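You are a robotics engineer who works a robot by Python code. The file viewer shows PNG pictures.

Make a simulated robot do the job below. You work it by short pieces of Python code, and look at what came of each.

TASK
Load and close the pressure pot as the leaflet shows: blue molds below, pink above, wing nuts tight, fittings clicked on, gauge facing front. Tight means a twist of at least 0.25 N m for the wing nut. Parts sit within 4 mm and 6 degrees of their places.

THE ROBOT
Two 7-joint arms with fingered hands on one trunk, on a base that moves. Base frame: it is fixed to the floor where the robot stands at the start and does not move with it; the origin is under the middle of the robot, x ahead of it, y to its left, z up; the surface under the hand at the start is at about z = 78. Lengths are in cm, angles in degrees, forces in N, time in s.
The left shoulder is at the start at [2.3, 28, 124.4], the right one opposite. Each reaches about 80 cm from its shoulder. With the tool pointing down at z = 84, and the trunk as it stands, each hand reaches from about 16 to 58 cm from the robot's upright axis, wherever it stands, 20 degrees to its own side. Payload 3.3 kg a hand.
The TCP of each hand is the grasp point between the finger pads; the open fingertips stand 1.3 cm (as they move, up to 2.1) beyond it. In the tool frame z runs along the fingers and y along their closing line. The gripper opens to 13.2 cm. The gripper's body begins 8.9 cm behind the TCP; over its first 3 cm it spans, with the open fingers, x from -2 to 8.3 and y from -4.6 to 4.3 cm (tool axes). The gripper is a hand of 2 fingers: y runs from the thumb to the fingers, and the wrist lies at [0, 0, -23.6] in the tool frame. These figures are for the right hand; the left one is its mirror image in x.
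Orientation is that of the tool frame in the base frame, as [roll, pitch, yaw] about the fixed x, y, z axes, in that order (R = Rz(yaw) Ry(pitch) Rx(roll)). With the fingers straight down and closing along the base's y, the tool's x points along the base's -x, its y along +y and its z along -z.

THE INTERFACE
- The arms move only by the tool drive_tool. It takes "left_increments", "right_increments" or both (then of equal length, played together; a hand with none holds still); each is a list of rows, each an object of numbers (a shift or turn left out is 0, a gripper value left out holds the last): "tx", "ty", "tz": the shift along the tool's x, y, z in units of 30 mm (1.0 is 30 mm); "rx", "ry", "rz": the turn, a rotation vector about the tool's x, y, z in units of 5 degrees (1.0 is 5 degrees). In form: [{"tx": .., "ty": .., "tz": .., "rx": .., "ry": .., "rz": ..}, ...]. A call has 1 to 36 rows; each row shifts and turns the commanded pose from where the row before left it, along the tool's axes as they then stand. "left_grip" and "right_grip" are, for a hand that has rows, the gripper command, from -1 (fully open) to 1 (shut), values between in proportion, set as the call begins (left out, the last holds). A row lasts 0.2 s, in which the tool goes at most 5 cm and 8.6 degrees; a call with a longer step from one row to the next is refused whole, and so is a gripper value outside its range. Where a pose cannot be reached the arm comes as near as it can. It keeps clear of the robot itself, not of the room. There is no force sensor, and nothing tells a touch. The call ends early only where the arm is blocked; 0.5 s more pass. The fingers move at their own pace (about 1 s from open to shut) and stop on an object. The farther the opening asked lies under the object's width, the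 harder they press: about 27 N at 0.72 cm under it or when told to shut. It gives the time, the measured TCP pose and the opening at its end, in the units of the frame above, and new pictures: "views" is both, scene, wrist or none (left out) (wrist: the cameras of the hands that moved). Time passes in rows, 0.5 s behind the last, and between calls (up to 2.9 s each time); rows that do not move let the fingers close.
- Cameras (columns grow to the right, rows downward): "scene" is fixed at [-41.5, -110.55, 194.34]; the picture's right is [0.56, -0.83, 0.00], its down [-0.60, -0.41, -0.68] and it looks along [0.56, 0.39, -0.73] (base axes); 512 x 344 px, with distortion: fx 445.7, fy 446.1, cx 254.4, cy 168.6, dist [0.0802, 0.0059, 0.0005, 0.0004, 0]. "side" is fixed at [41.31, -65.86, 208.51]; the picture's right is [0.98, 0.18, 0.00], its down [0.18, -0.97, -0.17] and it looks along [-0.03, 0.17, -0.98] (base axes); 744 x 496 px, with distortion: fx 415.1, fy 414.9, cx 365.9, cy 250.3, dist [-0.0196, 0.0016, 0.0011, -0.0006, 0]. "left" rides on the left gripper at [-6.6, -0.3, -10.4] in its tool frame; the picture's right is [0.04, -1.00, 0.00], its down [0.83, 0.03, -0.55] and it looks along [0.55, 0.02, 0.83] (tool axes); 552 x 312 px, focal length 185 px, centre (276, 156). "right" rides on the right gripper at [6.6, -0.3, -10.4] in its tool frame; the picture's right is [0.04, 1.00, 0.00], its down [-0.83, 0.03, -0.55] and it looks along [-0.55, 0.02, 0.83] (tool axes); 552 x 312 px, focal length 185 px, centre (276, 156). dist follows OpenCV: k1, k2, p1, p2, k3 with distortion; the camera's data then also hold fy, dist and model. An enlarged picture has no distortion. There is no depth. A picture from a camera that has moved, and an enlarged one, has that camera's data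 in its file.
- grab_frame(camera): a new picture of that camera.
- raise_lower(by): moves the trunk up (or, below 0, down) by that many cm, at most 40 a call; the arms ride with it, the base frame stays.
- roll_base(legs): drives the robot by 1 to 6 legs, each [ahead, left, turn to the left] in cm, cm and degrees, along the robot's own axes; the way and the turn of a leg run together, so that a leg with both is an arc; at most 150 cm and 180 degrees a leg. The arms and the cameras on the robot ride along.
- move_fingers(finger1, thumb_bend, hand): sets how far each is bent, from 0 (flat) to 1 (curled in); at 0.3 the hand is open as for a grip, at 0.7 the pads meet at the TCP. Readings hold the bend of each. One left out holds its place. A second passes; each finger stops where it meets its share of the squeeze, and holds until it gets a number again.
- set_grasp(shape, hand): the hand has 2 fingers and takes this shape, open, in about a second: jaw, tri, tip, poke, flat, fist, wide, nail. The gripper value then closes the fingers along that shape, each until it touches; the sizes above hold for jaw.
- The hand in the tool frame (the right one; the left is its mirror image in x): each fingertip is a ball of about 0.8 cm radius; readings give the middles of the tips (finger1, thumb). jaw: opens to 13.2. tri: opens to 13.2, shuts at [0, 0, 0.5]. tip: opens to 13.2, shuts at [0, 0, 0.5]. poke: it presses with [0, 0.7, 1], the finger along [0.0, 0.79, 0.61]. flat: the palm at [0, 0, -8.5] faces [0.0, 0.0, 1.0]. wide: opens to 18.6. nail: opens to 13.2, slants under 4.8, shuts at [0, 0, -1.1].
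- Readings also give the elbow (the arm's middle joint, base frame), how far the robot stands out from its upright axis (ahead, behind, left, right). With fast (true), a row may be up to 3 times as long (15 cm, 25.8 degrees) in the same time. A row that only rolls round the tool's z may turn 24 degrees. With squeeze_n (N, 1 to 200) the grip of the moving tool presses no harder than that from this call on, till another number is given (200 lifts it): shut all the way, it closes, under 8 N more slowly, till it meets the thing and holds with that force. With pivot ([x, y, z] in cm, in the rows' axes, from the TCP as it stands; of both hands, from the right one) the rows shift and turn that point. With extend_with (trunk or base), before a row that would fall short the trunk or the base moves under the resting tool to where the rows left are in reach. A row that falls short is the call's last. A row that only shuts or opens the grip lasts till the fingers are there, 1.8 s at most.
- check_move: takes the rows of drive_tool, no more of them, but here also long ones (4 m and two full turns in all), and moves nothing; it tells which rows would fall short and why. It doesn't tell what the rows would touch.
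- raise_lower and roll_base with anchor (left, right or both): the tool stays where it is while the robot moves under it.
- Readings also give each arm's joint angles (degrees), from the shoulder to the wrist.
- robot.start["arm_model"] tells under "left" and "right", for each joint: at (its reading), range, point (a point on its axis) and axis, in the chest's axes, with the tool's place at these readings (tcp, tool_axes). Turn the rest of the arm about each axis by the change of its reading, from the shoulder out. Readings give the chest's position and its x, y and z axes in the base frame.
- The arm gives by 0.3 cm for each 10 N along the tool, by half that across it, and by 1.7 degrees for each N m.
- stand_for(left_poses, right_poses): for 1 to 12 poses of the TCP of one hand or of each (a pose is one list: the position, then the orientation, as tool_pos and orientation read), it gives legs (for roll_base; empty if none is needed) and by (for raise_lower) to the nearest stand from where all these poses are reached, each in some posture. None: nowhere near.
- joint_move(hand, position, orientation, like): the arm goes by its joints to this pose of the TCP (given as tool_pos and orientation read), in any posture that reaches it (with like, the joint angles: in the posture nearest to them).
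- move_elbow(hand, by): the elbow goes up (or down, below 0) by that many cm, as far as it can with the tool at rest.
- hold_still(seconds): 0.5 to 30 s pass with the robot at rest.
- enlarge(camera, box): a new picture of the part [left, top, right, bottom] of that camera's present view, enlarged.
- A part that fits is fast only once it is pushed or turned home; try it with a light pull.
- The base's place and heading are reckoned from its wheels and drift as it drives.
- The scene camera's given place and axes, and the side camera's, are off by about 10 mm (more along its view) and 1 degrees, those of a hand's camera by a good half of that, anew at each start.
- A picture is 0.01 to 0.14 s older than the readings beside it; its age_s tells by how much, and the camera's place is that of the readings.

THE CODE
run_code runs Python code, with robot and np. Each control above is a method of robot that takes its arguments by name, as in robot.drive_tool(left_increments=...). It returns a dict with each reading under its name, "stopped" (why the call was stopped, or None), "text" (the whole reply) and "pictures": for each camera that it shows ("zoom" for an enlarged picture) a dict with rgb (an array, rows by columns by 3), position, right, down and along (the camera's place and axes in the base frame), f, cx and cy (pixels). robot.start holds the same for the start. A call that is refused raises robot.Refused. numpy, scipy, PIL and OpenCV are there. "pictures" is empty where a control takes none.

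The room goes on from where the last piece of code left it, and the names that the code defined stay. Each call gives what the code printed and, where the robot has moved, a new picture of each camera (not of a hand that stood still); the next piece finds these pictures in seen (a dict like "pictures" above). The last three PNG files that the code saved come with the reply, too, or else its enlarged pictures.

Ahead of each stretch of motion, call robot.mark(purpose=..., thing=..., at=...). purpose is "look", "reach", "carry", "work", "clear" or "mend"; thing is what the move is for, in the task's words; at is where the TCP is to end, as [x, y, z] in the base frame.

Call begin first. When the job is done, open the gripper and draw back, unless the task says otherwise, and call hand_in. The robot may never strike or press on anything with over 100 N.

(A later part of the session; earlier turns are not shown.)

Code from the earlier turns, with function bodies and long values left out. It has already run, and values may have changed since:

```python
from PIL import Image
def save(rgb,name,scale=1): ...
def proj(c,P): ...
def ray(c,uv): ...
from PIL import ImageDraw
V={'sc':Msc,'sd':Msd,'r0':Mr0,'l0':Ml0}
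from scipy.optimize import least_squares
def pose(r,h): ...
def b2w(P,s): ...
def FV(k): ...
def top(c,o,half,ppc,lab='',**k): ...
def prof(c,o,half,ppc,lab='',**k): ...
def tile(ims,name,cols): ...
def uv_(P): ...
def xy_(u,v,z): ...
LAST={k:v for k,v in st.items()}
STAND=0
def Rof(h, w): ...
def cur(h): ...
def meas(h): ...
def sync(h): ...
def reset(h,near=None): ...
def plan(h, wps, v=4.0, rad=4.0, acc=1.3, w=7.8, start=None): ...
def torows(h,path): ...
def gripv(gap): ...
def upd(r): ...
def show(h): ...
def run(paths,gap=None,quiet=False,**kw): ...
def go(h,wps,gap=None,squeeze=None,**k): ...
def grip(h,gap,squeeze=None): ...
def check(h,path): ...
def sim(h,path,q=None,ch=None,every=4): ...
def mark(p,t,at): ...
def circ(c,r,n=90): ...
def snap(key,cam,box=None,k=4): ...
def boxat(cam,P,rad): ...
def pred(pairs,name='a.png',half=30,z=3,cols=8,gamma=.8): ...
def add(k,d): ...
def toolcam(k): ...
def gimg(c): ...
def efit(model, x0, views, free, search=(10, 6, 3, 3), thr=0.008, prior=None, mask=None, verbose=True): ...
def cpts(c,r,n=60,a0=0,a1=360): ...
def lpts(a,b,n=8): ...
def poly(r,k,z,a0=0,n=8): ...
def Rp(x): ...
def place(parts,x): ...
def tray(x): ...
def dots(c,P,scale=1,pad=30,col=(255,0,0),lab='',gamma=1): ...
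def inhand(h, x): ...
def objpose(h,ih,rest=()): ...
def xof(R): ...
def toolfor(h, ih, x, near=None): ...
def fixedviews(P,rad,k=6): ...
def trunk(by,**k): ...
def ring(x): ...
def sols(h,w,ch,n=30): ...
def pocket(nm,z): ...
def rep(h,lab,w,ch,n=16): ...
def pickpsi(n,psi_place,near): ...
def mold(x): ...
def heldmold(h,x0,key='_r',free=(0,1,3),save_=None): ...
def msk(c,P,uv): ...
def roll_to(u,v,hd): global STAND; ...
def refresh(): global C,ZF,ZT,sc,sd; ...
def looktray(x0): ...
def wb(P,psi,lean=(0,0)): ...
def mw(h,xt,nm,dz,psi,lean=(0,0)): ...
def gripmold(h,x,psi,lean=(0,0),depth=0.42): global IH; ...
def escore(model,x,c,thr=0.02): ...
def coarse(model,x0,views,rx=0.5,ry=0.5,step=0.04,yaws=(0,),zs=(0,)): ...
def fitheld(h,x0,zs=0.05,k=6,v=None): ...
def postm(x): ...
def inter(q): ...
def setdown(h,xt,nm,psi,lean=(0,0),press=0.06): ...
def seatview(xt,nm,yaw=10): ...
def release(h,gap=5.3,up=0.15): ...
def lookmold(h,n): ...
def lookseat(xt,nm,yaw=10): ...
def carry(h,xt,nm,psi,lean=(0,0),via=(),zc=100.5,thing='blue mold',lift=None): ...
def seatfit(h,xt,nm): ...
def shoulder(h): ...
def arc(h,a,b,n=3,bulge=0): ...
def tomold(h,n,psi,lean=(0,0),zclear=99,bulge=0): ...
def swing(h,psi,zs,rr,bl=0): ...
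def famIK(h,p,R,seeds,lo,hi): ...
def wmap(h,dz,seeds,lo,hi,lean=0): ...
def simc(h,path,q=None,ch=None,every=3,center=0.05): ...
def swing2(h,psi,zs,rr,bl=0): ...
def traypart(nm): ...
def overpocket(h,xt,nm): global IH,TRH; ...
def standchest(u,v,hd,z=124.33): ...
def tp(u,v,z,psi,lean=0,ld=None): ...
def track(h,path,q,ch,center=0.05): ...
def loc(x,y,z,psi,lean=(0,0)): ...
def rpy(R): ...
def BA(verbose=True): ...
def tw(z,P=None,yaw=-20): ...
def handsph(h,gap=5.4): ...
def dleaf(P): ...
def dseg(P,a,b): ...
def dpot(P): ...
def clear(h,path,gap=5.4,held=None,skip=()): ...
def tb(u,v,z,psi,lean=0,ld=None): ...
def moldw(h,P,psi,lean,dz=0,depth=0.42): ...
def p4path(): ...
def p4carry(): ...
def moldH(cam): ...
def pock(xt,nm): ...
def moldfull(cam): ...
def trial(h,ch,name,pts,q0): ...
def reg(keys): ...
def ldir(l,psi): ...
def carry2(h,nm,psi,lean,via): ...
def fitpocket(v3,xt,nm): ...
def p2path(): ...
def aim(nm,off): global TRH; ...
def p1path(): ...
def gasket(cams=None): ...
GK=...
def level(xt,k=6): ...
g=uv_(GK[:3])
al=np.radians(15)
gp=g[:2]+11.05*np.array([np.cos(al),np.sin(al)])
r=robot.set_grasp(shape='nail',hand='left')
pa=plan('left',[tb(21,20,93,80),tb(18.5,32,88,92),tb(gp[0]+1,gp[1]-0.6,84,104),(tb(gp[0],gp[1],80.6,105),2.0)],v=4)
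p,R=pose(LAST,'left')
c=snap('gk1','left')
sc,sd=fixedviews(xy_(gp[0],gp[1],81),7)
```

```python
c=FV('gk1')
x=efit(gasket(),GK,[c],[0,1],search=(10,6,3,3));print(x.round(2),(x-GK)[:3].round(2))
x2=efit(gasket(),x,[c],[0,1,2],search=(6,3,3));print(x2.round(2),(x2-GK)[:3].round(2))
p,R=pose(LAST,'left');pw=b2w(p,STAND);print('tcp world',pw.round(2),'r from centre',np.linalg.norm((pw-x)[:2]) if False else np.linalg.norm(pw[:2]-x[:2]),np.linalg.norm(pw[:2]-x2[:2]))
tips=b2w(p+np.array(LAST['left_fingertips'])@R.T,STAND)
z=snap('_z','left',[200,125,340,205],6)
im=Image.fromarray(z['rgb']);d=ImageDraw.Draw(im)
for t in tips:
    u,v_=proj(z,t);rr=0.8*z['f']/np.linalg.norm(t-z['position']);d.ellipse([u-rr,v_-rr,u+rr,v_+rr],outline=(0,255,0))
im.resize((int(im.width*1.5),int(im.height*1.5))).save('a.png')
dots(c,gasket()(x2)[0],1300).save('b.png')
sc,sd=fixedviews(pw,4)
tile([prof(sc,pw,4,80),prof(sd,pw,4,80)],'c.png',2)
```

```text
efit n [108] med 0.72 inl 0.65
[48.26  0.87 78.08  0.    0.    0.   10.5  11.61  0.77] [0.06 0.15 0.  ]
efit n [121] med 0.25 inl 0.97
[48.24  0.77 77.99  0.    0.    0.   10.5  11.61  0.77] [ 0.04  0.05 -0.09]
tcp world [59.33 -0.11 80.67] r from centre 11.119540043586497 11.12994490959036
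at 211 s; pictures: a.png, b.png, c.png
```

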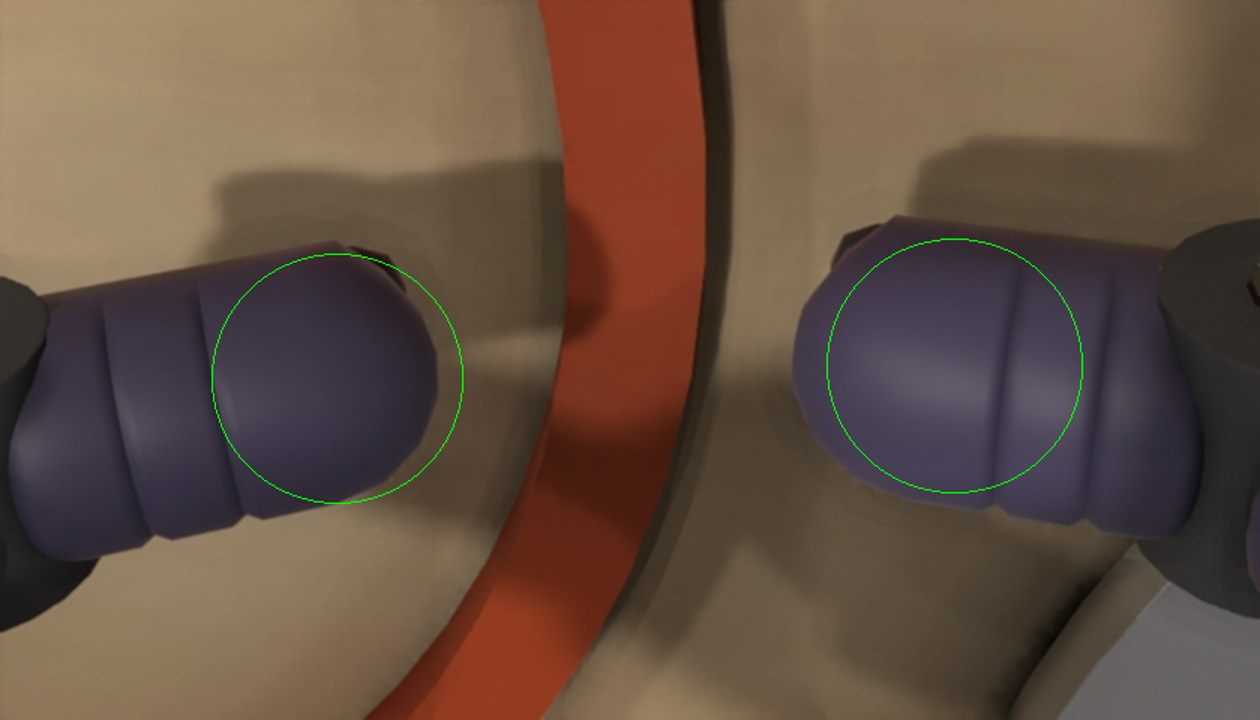

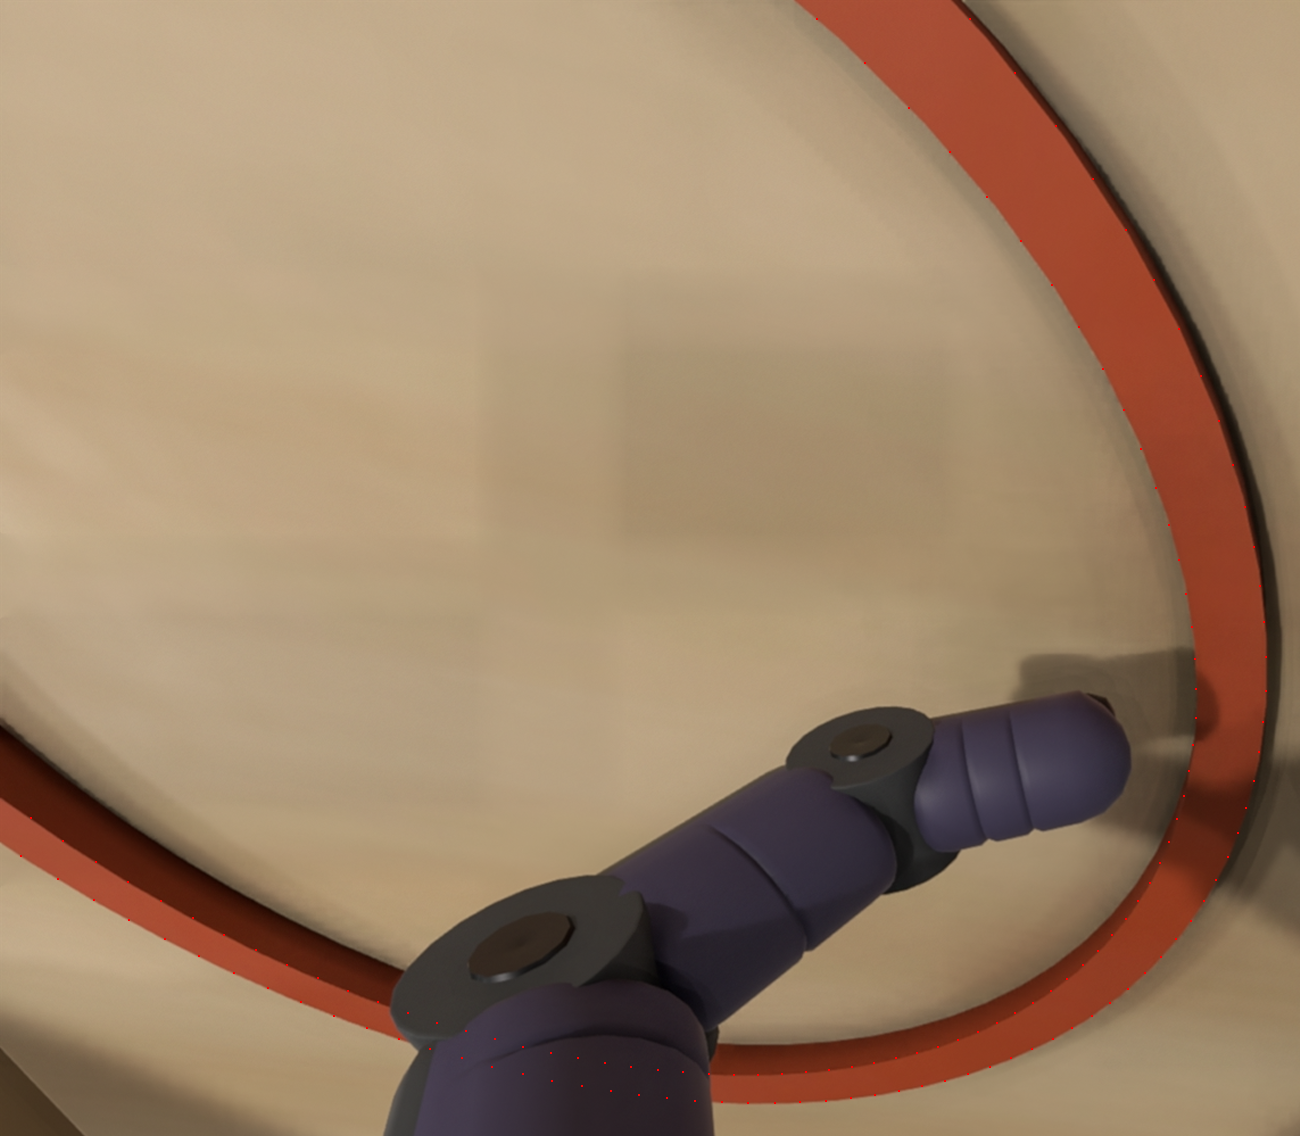

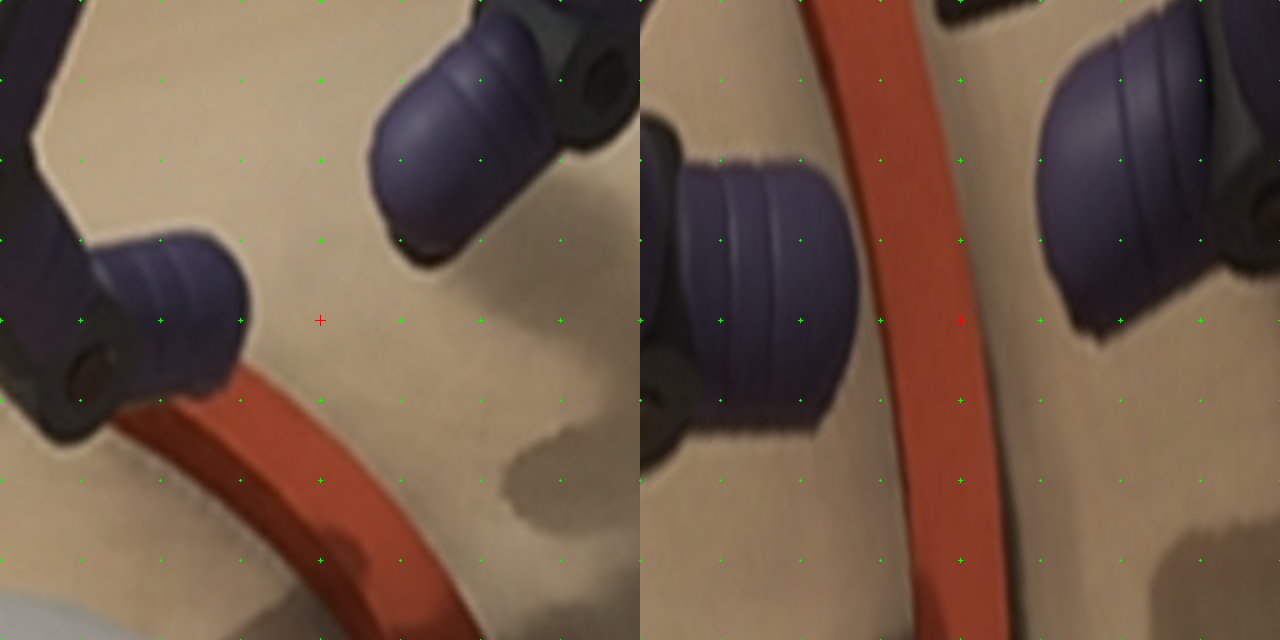

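```python
sync('left');w=cur('left');w[4:]=0
w1=w.copy();w1[2]=77.75
go('left',[(w1+[0,0,0.6,0,0,0],1.2),(w1,0.4)],rad=0.3)
print(LAST['left_fingertips'],LAST['left_bend'])
grip('left',0,25)
c=snap('gk2','left');z=snap('_z','left',[200,125,340,205],6);save(z['rgb'],'a.png',1.5)
x3=efit(gasket(),x2,[c],[0,1,2,4,5],search=(10,6,3,3));print(x3.round(2));dots(c,gasket()(x3)[0],1000).save('b.png')
```

```text
left t 212.0 meas [58.55 -0.32 77.75 84.4   0.6  -0.06] err [-0.16 -0.12  0.    0.1   0.6  -0.06] gap 2.13 q [66.1, 89.2, -133.8, 115.1, -24.0, -23.2, -20.5] elb [63.8, 9.36, 125.66]
[[-0.01, 1.85, -1.06], [0.0, -2.01, -1.1]] [0.69, 0.53]
left t 213.5 meas [58.55 -0.32 77.75 84.3   0.5  -0.05] err [-0.16 -0.12  0.   -0.    0.5  -0.05] gap 0.46 q [66.1, 89.2, -133.8, 115.1, -24.0, -23.1, -20.4] elb [63.8, 9.36, 125.66]
 tips [[-0.02, 0.85, -1.05], [0.0, -1.29, -1.26]] bend [0.74, 0.57]
efit n [89] med 0.25 inl 0.84
[48.31  0.75 78.2   0.    0.08 -0.23 10.5  11.61  0.77]
at 214 s; pictures: scene, left, side, a.png, b.png
```

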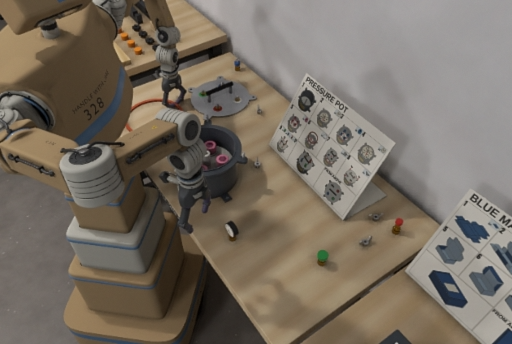

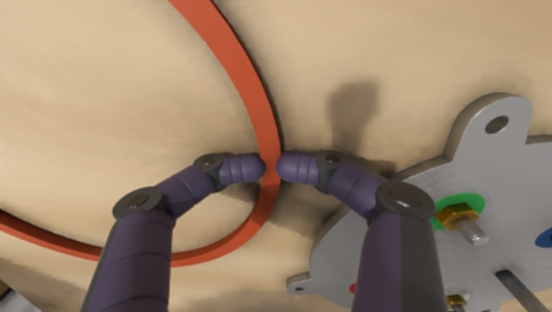

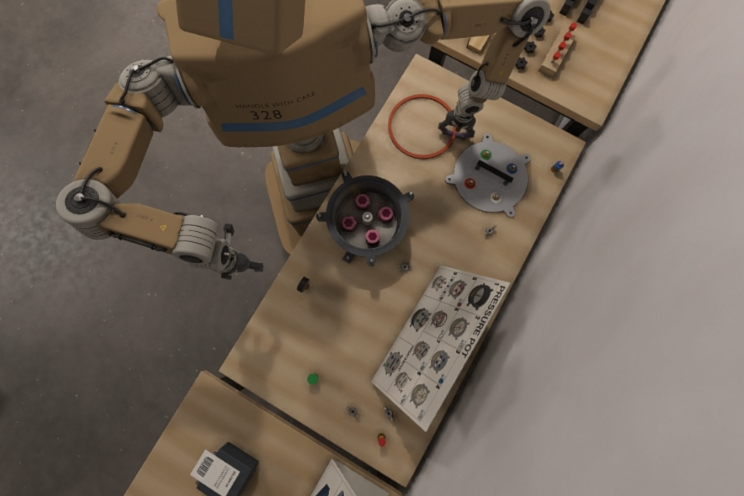

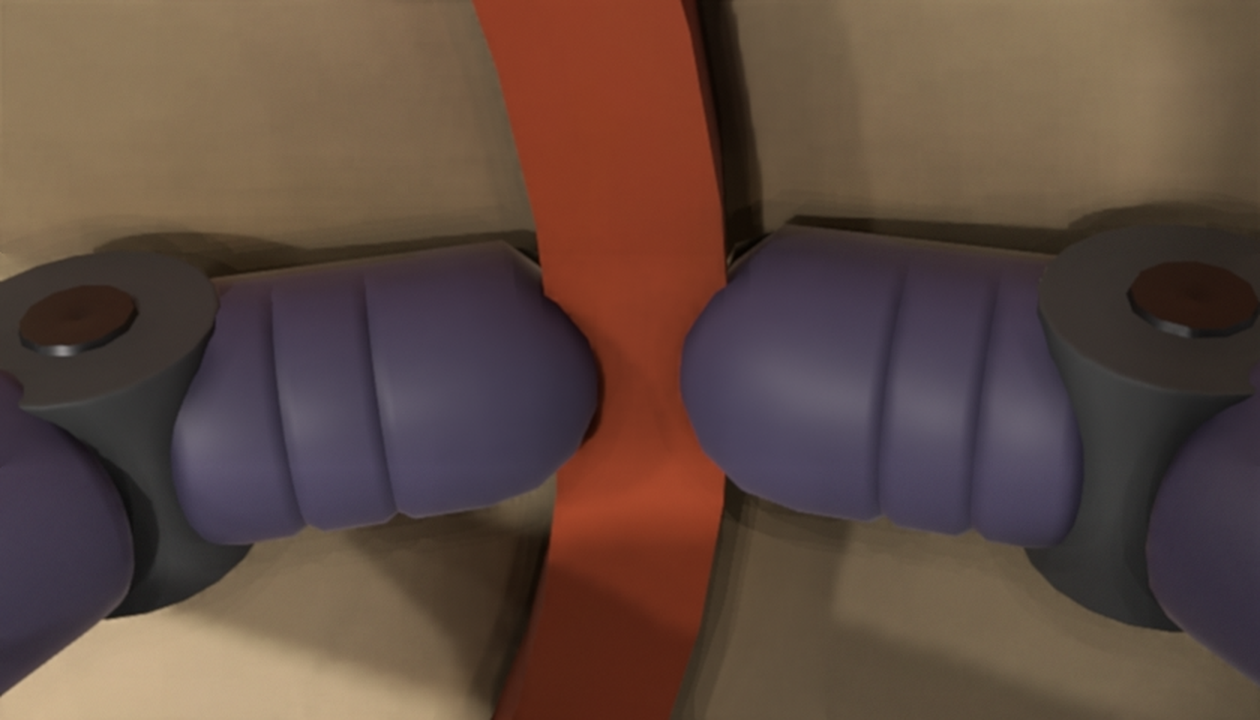

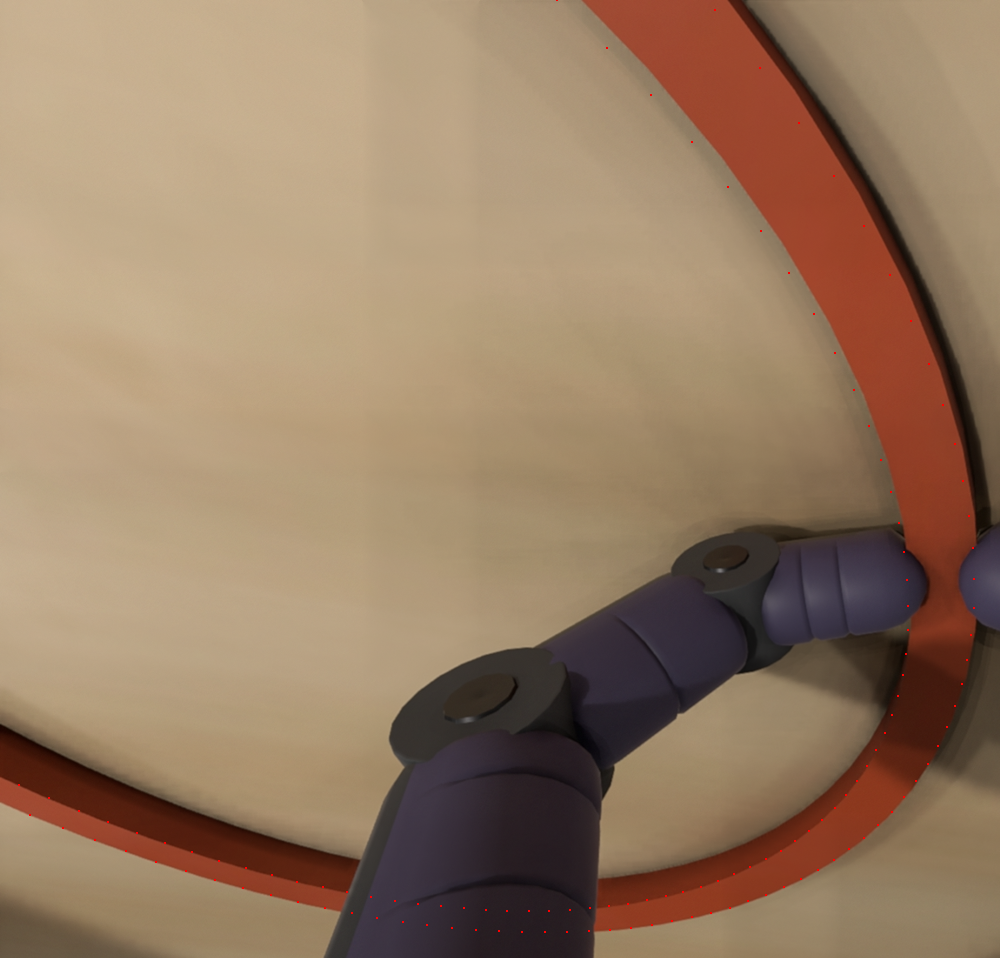

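```python
mark('carry','gasket',tb(10.7,2.9,92.0,105))
w=cur('left');go('left',[(w+[0,0,3.0,0,0,0],0.8)])
print(LAST['left_fingertips'],LAST['left_bend'])
c=snap('gk3','left');save(c['rgb'],'a.png',1400/c['rgb'].shape[1])
sc,sd=fixedviews(GK[:3]+[0,0,1],14,4);tile([prof(sc,GK[:3]+[0,0,1],14,25),top(sd,GK[:3]+[0,0,0.8],14,25)],'b.png',2)
```

```text
left t 214.8 meas [58.48 -0.23 80.74 84.3   0.4  -0.04] err [-0.23 -0.03 -0.01 -0.    0.4  -0.04] gap 0.37 q [66.6, 95.5, -127.2, 120.1, -32.1, -23.7, -20.7] elb [62.6, 11.46, 127.51]
[[-0.02, 0.85, -1.05], [0.01, -1.19, -1.21]] [0.74, 0.58]
at 215 s; pictures: scene, left, side, a.png, b.png
```

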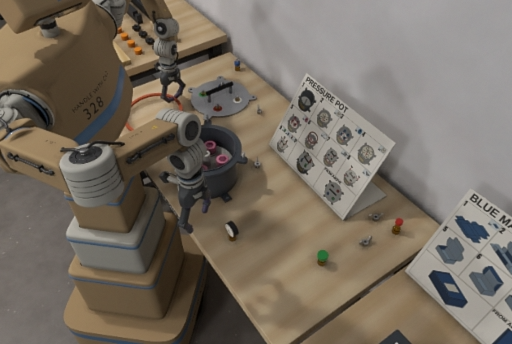

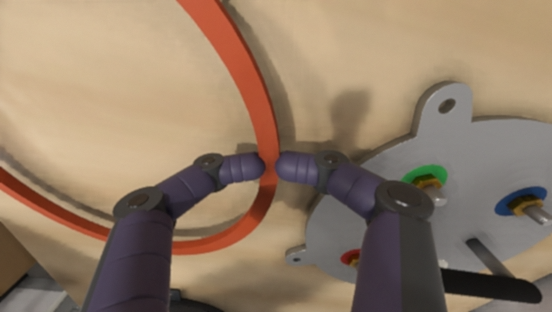

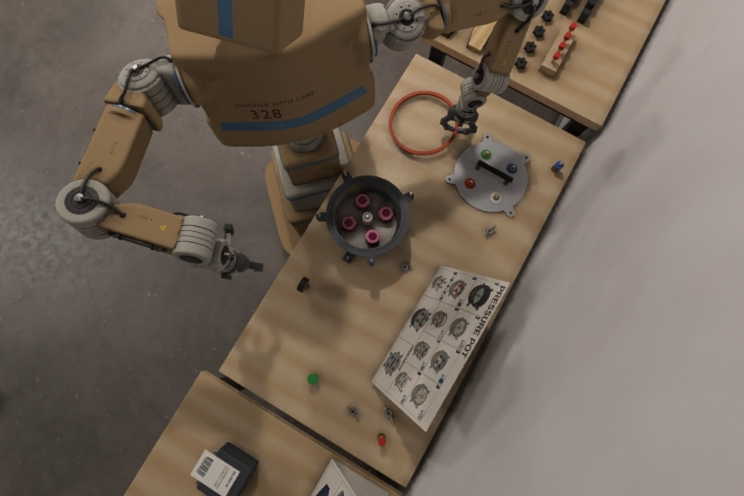

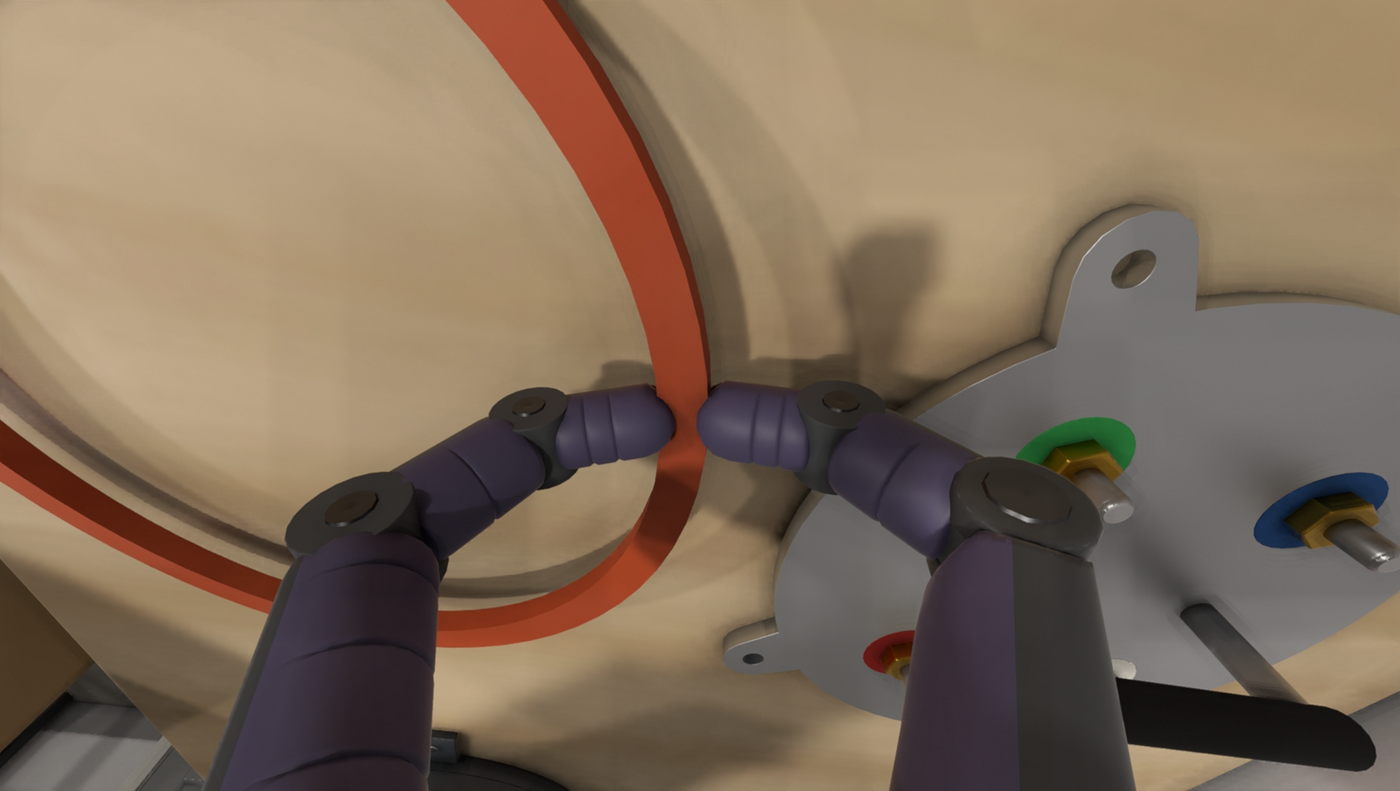

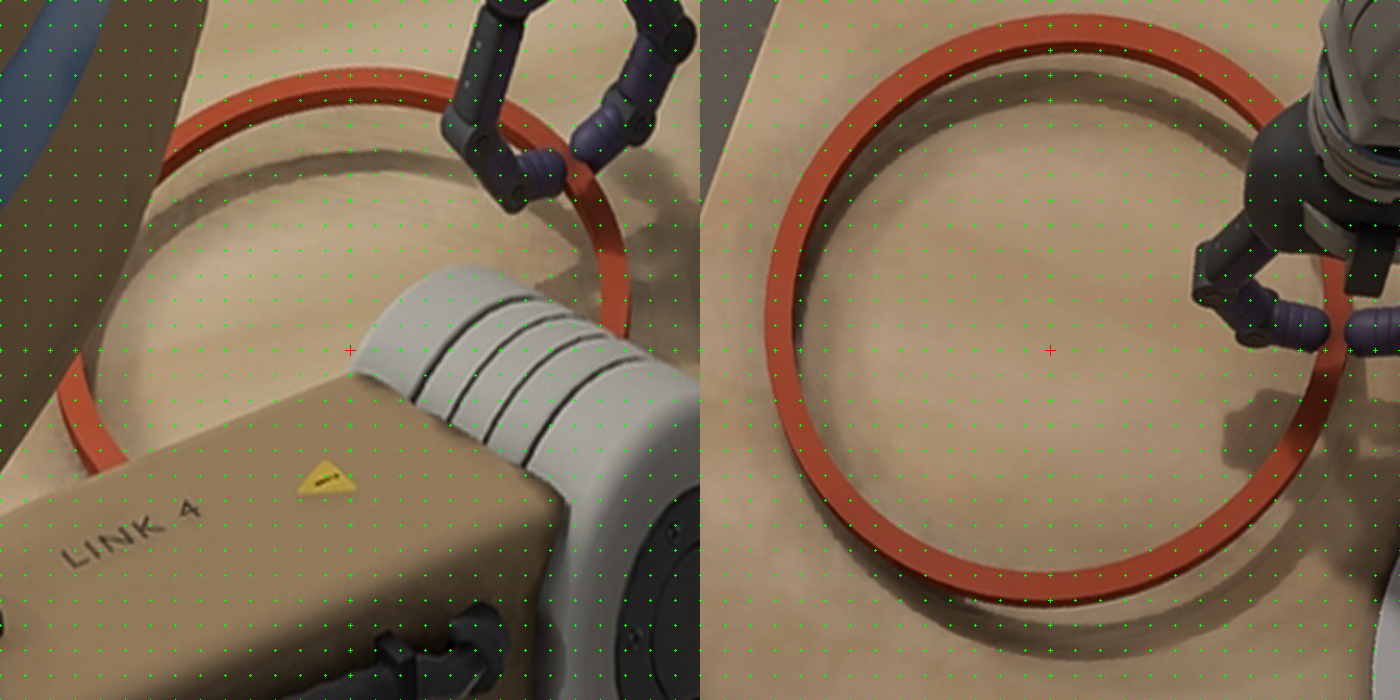

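```python
def redmask(c):
    im=c['rgb'].astype(float);r,g,b=im[...,0],im[...,1],im[...,2]
    return ((r>1.75*g)&(r>2.0*b)&(r>45))
def ringfit(x0,views,free=(0,1,2,4,5),n=1500,prior=None):
    # silhouette fit: boundary pixels of the red mask against the hull of the ring section
    from scipy.ndimage import binary_erosion,binary_opening,label
    from scipy.spatial import cKDTree
    obs=[]
    for c in views:
        m=binary_opening(redmask(c),iterations=2);e=m&~binary_erosion(m,border_value=1)
        yy,xx=np.nonzero(e);uv=np.c_[xx,yy].astype(float)
        if len(uv)>n: uv=uv[np.random.RandomState(0).choice(len(uv),n,replace=False)]
        obs.append((c,uv,ray(c,uv)))
    a=np.radians(np.arange(0,360,0.5))
    def res(y):
        x=np.array(x0,float);x[list(free)]=y;R=Rp(x);out=[]
        for c,uv,d in obs:
            o=(np.array(c['position'])-x[:3])@R;dl=d@R
            # signed distance of each ray to the ring's section (negative inside), sampled along the ray
            t0=(0-o[2])/dl[:,2];t1=(x[8]-o[2])/dl[:,2];s=np.linspace(0,1,9)
            P=o+dl[:,None,:]*(t0[:,None]+(t1-t0)[:,None]*s)[:,:,None];rr=np.linalg.norm(P[...,:2],axis=-1)
            sd=(abs(rr-(x[6]+x[7])/2)-(x[7]-x[6])/2).min(1)
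            # first-order scale to px
            rad=P[:,4,:2]/rr[:,4:5];sl=(dl[:,:2]*rad).sum(1)/dl[:,2];k=1/np.sqrt(1+sl**2)
            out.append(sd*k*c['f']/np.abs(t0)/ (c['f']/1500))
        if prior: out.append(np.array([(x[i]-x0[i])/s for i,s in prior.items()]))
        return np.concatenate(out)
    y=np.array(x0,float)[list(free)]
    for fs in(20,8,3,1.5): y=least_squares(res,y,loss='cauchy',f_scale=fs).x
    x=np.array(x0,float);x[list(free)]=y;r=res(y);print('ringfit',[len(o[1]) for o in obs],'med',np.median(abs(r)).round(2));return x
x0=GK.copy();x0[2]+=1.6;x0[4]=-7
xa=ringfit(x0,[FV('gk3')]);print(xa.round(2))
xb=ringfit(xa,[FV('gk3'),sc,sd]);print(xb.round(2))
xc=ringfit(xa,[sc,sd]);print(xc.round(2))
for x in(xa,xb,xc):
    P=place([cpts([0,0,0],11.6,72)],x)[0];print(P[:,2].min().round(2),P[:,2].max().round(2))
tile([dots(v_,gasket()(xb)[0],650) for v_ in(FV('gk3'),sc,sd)],'a.png',3)
x0=ringfit(GK,[FV('gk2')]);print('on bench',x0.round(2))
```

```text
ringfit [1500] med 0.99
[48.5   1.35 79.87  0.   -5.67  0.94 10.5  11.61  0.77]
ringfit [1500, 553, 1500] med 1.21
[48.5   1.4  79.91  0.   -5.77  0.77 10.5  11.61  0.77]
ringfit [553, 1500] med 0.78
[48.4   1.51 79.92  0.   -5.98  0.48 10.5  11.61  0.77]
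78.7 81.03
78.74 81.09
78.71 81.14
ringfit [1500] med 1.22
on bench [48.38  0.9  78.18  0.    0.02  0.37 10.5  11.61  0.77]
at 215 s; pictures: a.png
```

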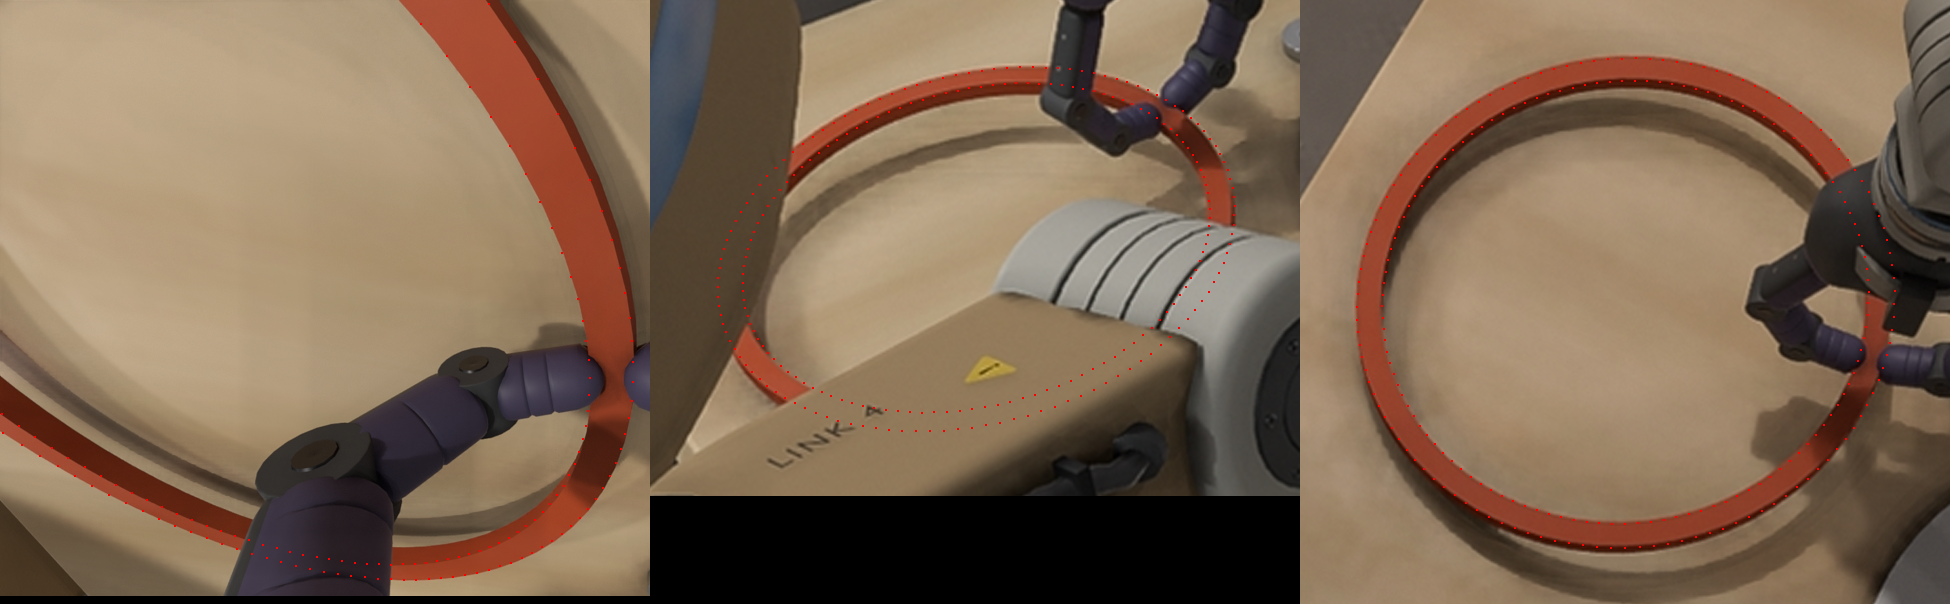

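```python
IHG=inhand('left',xb)
def heldring(ih,droop=0):
    P=cpts([0,0,0.4],11.05,48)[0]@ih[1].T+ih[0]
    P[:,2]+=np.radians(droop)*np.linalg.norm(P[:,:2],axis=1)
    return np.c_[P,np.full(len(P),0.7)]
print(IHG[0].round(2))
xt=np.r_[36.04,-36.17,97.6,xb[3]-5,xb[4],xb[5]]
wt=toolfor('left',IHG,xt);print(wt.round(1),uv_(b2w(wt[:3],STAND)).round(1))
pa=plan('left',[tb(11,40.5,86.5,105),tb(21.5,35,91,103),tb(23,25,99.5,101),wt],v=3.0,rad=5,acc=0.8)
check('left',pa);clear('left',pa[3:],gap=1,held=heldring(IHG,4));sim('left',pa,every=3)
```

```text
[-0.58 10.69  0.9 ]
[ 45.5 -38.6  98.4  79.3   0.3  -0.6] [10.6  1.2 98.4]
check 23 every row is in reach
left fingertips at the last pose, as now bent (base frame): [[44.5, -38.5, 99.5], [46.6, -38.8, 99.6]]
clear {'pot': (1.2, 49, [22.0, 23.0, 99.0]), 'bench': (4.5, 41, [12.0, 40.0, 87.0])}
0 [58.8 -0.4 81.3 84.3  0.   0. ] [  67.   96. -126.  121.  -35.  -24.  -19.] 0.0 elbow [ 63.  12. 127.]
3 [60.4 -2.8 86.7 84.2  0.   0. ] [  74.  101. -113.  127.  -56.  -20.  -12.] 0.0 elbow [ 62.  14. 128.]
6 [65.6 -8.8 90.1 82.9  0.   0. ] [  81.   92. -102.  117.  -70.  -10.  -10.] 0.0 elbow [ 64.  10. 128.]
9 [ 66.5 -15.6  95.1  81.5   0.    0. ] [ 88.  81. -95. 112. -84.  -3.  -4.] 0.0 elbow [ 66.   4. 128.]
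12 [ 63.4 -22.3  99.2  80.4   0.   -0.1] [ 110.   66. -114.  112.  -82.    5.    9.] 0.0 elbow [ 66.  -3. 132.]
15 [ 57.  -28.2  99.   80.    0.1  -0.2] [ 107.   51. -112.  113.  -78.    6.   24.] 0.0 elbow [ 65. -10. 133.]
18 [ 50.6 -34.   98.7  79.6   0.2  -0.4] [ 104.   35. -109.  106.  -77.    8.   34.] 0.0 elbow [ 61. -18. 134.]
21 [ 45.9 -38.2  98.4  79.4   0.3  -0.6] [ 102.   24. -108.   98.  -76.    9.   37.] 0.0 elbow [ 57. -22. 133.]
22 [ 45.5 -38.6  98.4  79.3   0.3  -0.6] [ 102.   22. -108.   97.  -76.    9.   37.] 0.01 elbow [ 57. -23. 133.]
at 215 s; pictures: scene, side
```

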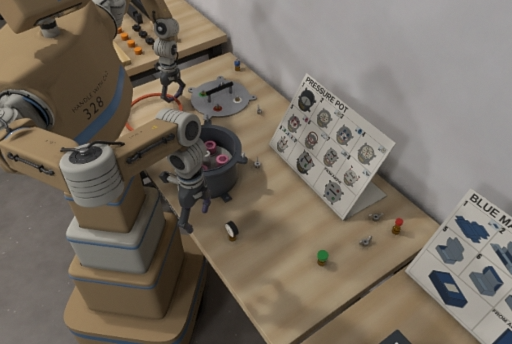

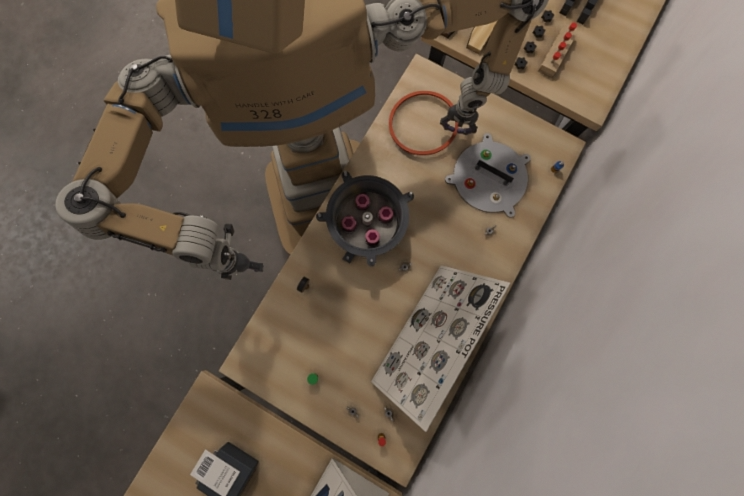

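```python
pa=plan('left',[tb(11,40.5,86.5,105),tb(21.5,35,91.5,103),tb(23,28,98.5,101)],v=3.0,rad=5,acc=0.8)
r=check('left',pa);clear('left',pa[3:],gap=1,held=heldring(IHG,4))
assert 'every row' in r['text']
run({'left':pa});print(LAST['left_fingertips'])
c=snap('gk4','left',k=3);xp=objpose('left',IHG,GK[6:]);sc,sd=fixedviews(xp[:3],14,3)
x=ringfit(xp,[c,sc,sd]);print(xp.round(2),x.round(2))
tile([dots(v_,gasket()(x)[0],650) for v_ in(c,sc,sd)],'a.png',3)
```

```text
check 13 every row is in reach
left fingertips at the last pose, as now bent (base frame): [[65.5, -17.7, 99.6], [67.6, -18.0, 99.7]]
clear {'pot': (4.0, 50, [23.0, 28.0, 98.0]), 'bench': (4.6, 41, [12.0, 40.0, 87.0])}
left t 217.9 meas [ 66.52 -17.91  98.46  80.7    0.2   -0.03] err [ 0.06 -0.05 -0.04  0.24  0.2  -0.03] gap 0.33 q [117.6, 76.9, -120.3, 112.0, -84.1, 4.1, -1.1] elb [65.69, 2.47, 131.51]
[[-0.02, 0.85, -1.05], [0.01, -1.19, -1.21]]
ringfit [1500, 1107, 1193] med 1.6
[ 56.83 -15.54  97.6   -3.6   -5.9    1.16  10.5   11.61   0.77] [ 56.78 -15.26  96.68  -3.6   -9.02   6.68  10.5   11.61   0.77]
at 218 s; pictures: scene, left, side, a.png
```

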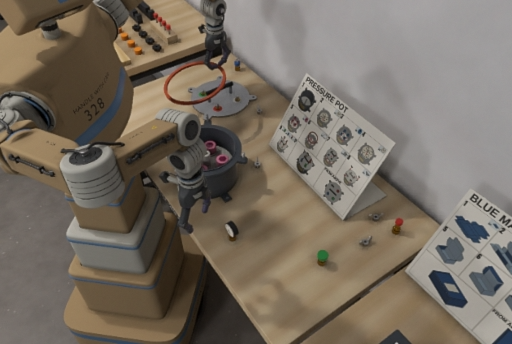

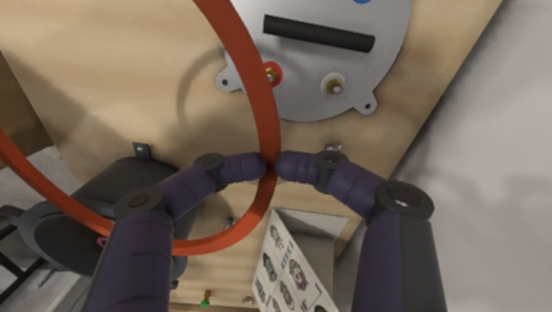

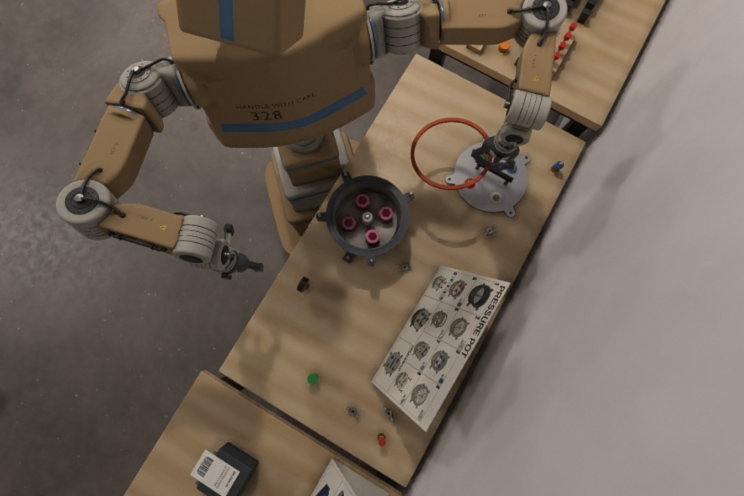

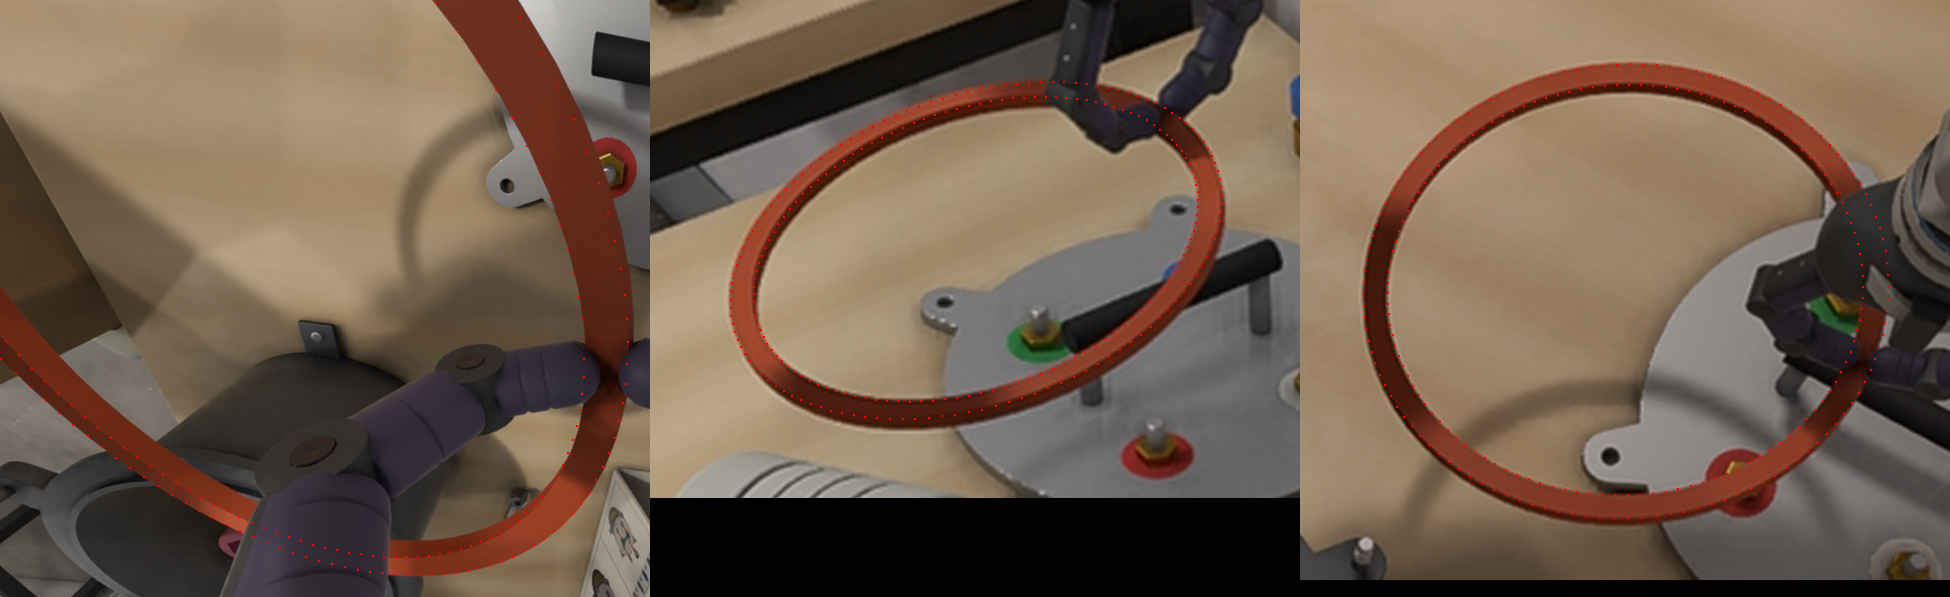

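```python
IHG=inhand('left',x);print(IHG[0].round(2))
xt=np.r_[36.04,-36.17,98.2,x[3]-3,ldir(3,167)]
wt=toolfor('left',IHG,xt);print(wt.round(1),uv_(b2w(wt[:3],STAND)).round(1))
w0=cur('left');wm=w0+(wt-w0)*0.3;wm[2]=100.3;wm[4:]=wt[4:]*0.8
pa=plan('left',[wm,wt],v=3.0,rad=5,acc=0.8)
r=check('left',pa);clear('left',pa,gap=1,held=heldring(IHG,4));sim('left',pa,every=3)
```

```text
[-0.85 10.78  1.82]
[ 45.5 -39.3  98.6  77.8   5.9  -6.6] [10.9  0.6 98.6]
check 14 every row is in reach
left fingertips at the last pose, as now bent (base frame): [[44.7, -39.2, 99.8], [46.8, -39.6, 99.6]]
clear {'pot': (1.6, 50, [21.0, 24.0, 99.0])}
0 [ 66.1 -18.3  98.6  80.4   0.3  -0.3] [ 117.   75. -120.  112.  -84.    5.    1.] 0.0 elbow [ 66.   2. 131.]
3 [ 61.9 -22.5  99.8  79.9   3.3  -3.7] [ 114.   62. -119.  110.  -82.   12.    9.] 0.0 elbow [ 66.  -4. 133.]
6 [ 56.  -28.5  99.8  79.2   5.   -5.6] [ 110.   47. -115.  105.  -79.   17.   20.] 0.0 elbow [ 64. -12. 134.]
9 [ 50.1 -34.6  99.1  78.4   5.5  -6.1] [ 106.   32. -112.   96.  -76.   19.   26.] 0.0 elbow [ 60. -19. 134.]
12 [ 46.  -38.8  98.6  77.9   5.8  -6.5] [ 103.   20. -112.   86.  -75.   22.   27.] 0.0 elbow [ 56. -23. 134.]
13 [ 45.5 -39.3  98.6  77.8   5.9  -6.6] [ 103.   19. -112.   84.  -75.   22.   27.] 0.01 elbow [ 56. -24. 134.]
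at 218 s; pictures: scene, side
```

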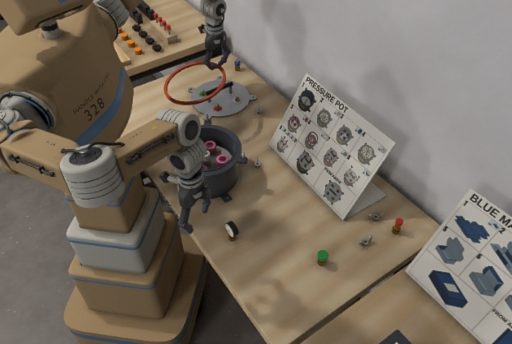

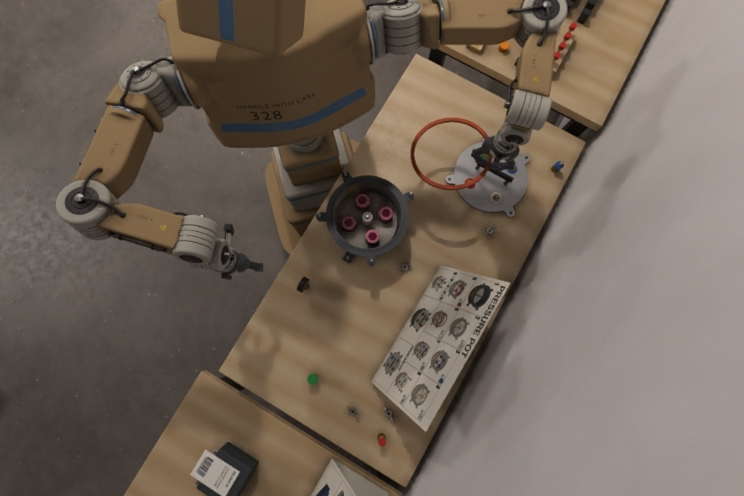

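```python
wm=w0+(wt-w0)*0.2;wm[2]=100.6;wm[4:]=wt[4:]*0.7
pa=plan('left',[wm,wt],v=3.0,rad=4,acc=0.8)
r=check('left',pa);clear('left',pa,gap=1,held=heldring(IHG,4))
assert 'every row' in r['text']
run({'left':pa});print(LAST['left_fingertips'])
c=snap('gk5','left',k=3);xp=objpose('left',IHG,GK[6:]);sc,sd=fixedviews(xp[:3]-[0,0,2],16,4)
x=ringfit(xp,[c,sc,sd]);print(xp.round(2),x.round(2))
xh=ringfit(x,[c]);print('hand only',xh.round(2));xf=ringfit(x,[sc,sd]);print('fixed only',xf.round(2))
tile([dots(v_,np.vstack([gasket()(x)[0],cpts([36.04,-36.17,92],10.39,120)[0]]),800) for v_ in(sc,sd)],'a.png',2)
dots(c,np.vstack([gasket()(x)[0],cpts([36.04,-36.17,92],10.39,120)[0]]),1400).save('b.png')
```

```text
check 14 every row is in reach
left fingertips at the last pose, as now bent (base frame): [[44.7, -39.2, 99.8], [46.8, -39.6, 99.6]]
clear {'pot': (2.0, 37, [12.0, 2.0, 99.0])}
left t 221.7 meas [ 45.65 -39.39  98.59  78.11   6.11  -6.31] err [ 0.1  -0.13  0.01  0.27  0.23  0.25] gap 0.32 q [105.9, 20.1, -115.6, 88.0, -70.9, 23.6, 29.8] elb [55.4, -23.2, 134.95]
[[-0.02, 0.85, -1.05], [-0.06, -1.34, -1.19]]
ringfit [1500, 761, 1448] med 1.66
[ 36.13 -36.35  98.23  -6.3   -2.73   0.88  10.5   11.61   0.77] [ 36.25 -36.42  97.95  -6.3   -3.76   2.67  10.5   11.61   0.77]
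ringfit [1500] med 2.48
hand only [ 36.25 -36.47  97.93  -6.3   -3.64   2.63  10.5   11.61   0.77]
ringfit [761, 1448] med 0.62
fixed only [ 36.05 -36.37  97.97  -6.3   -4.03   2.91  10.5   11.61   0.77]
at 222 s; pictures: scene, left, side, a.png, b.png
```

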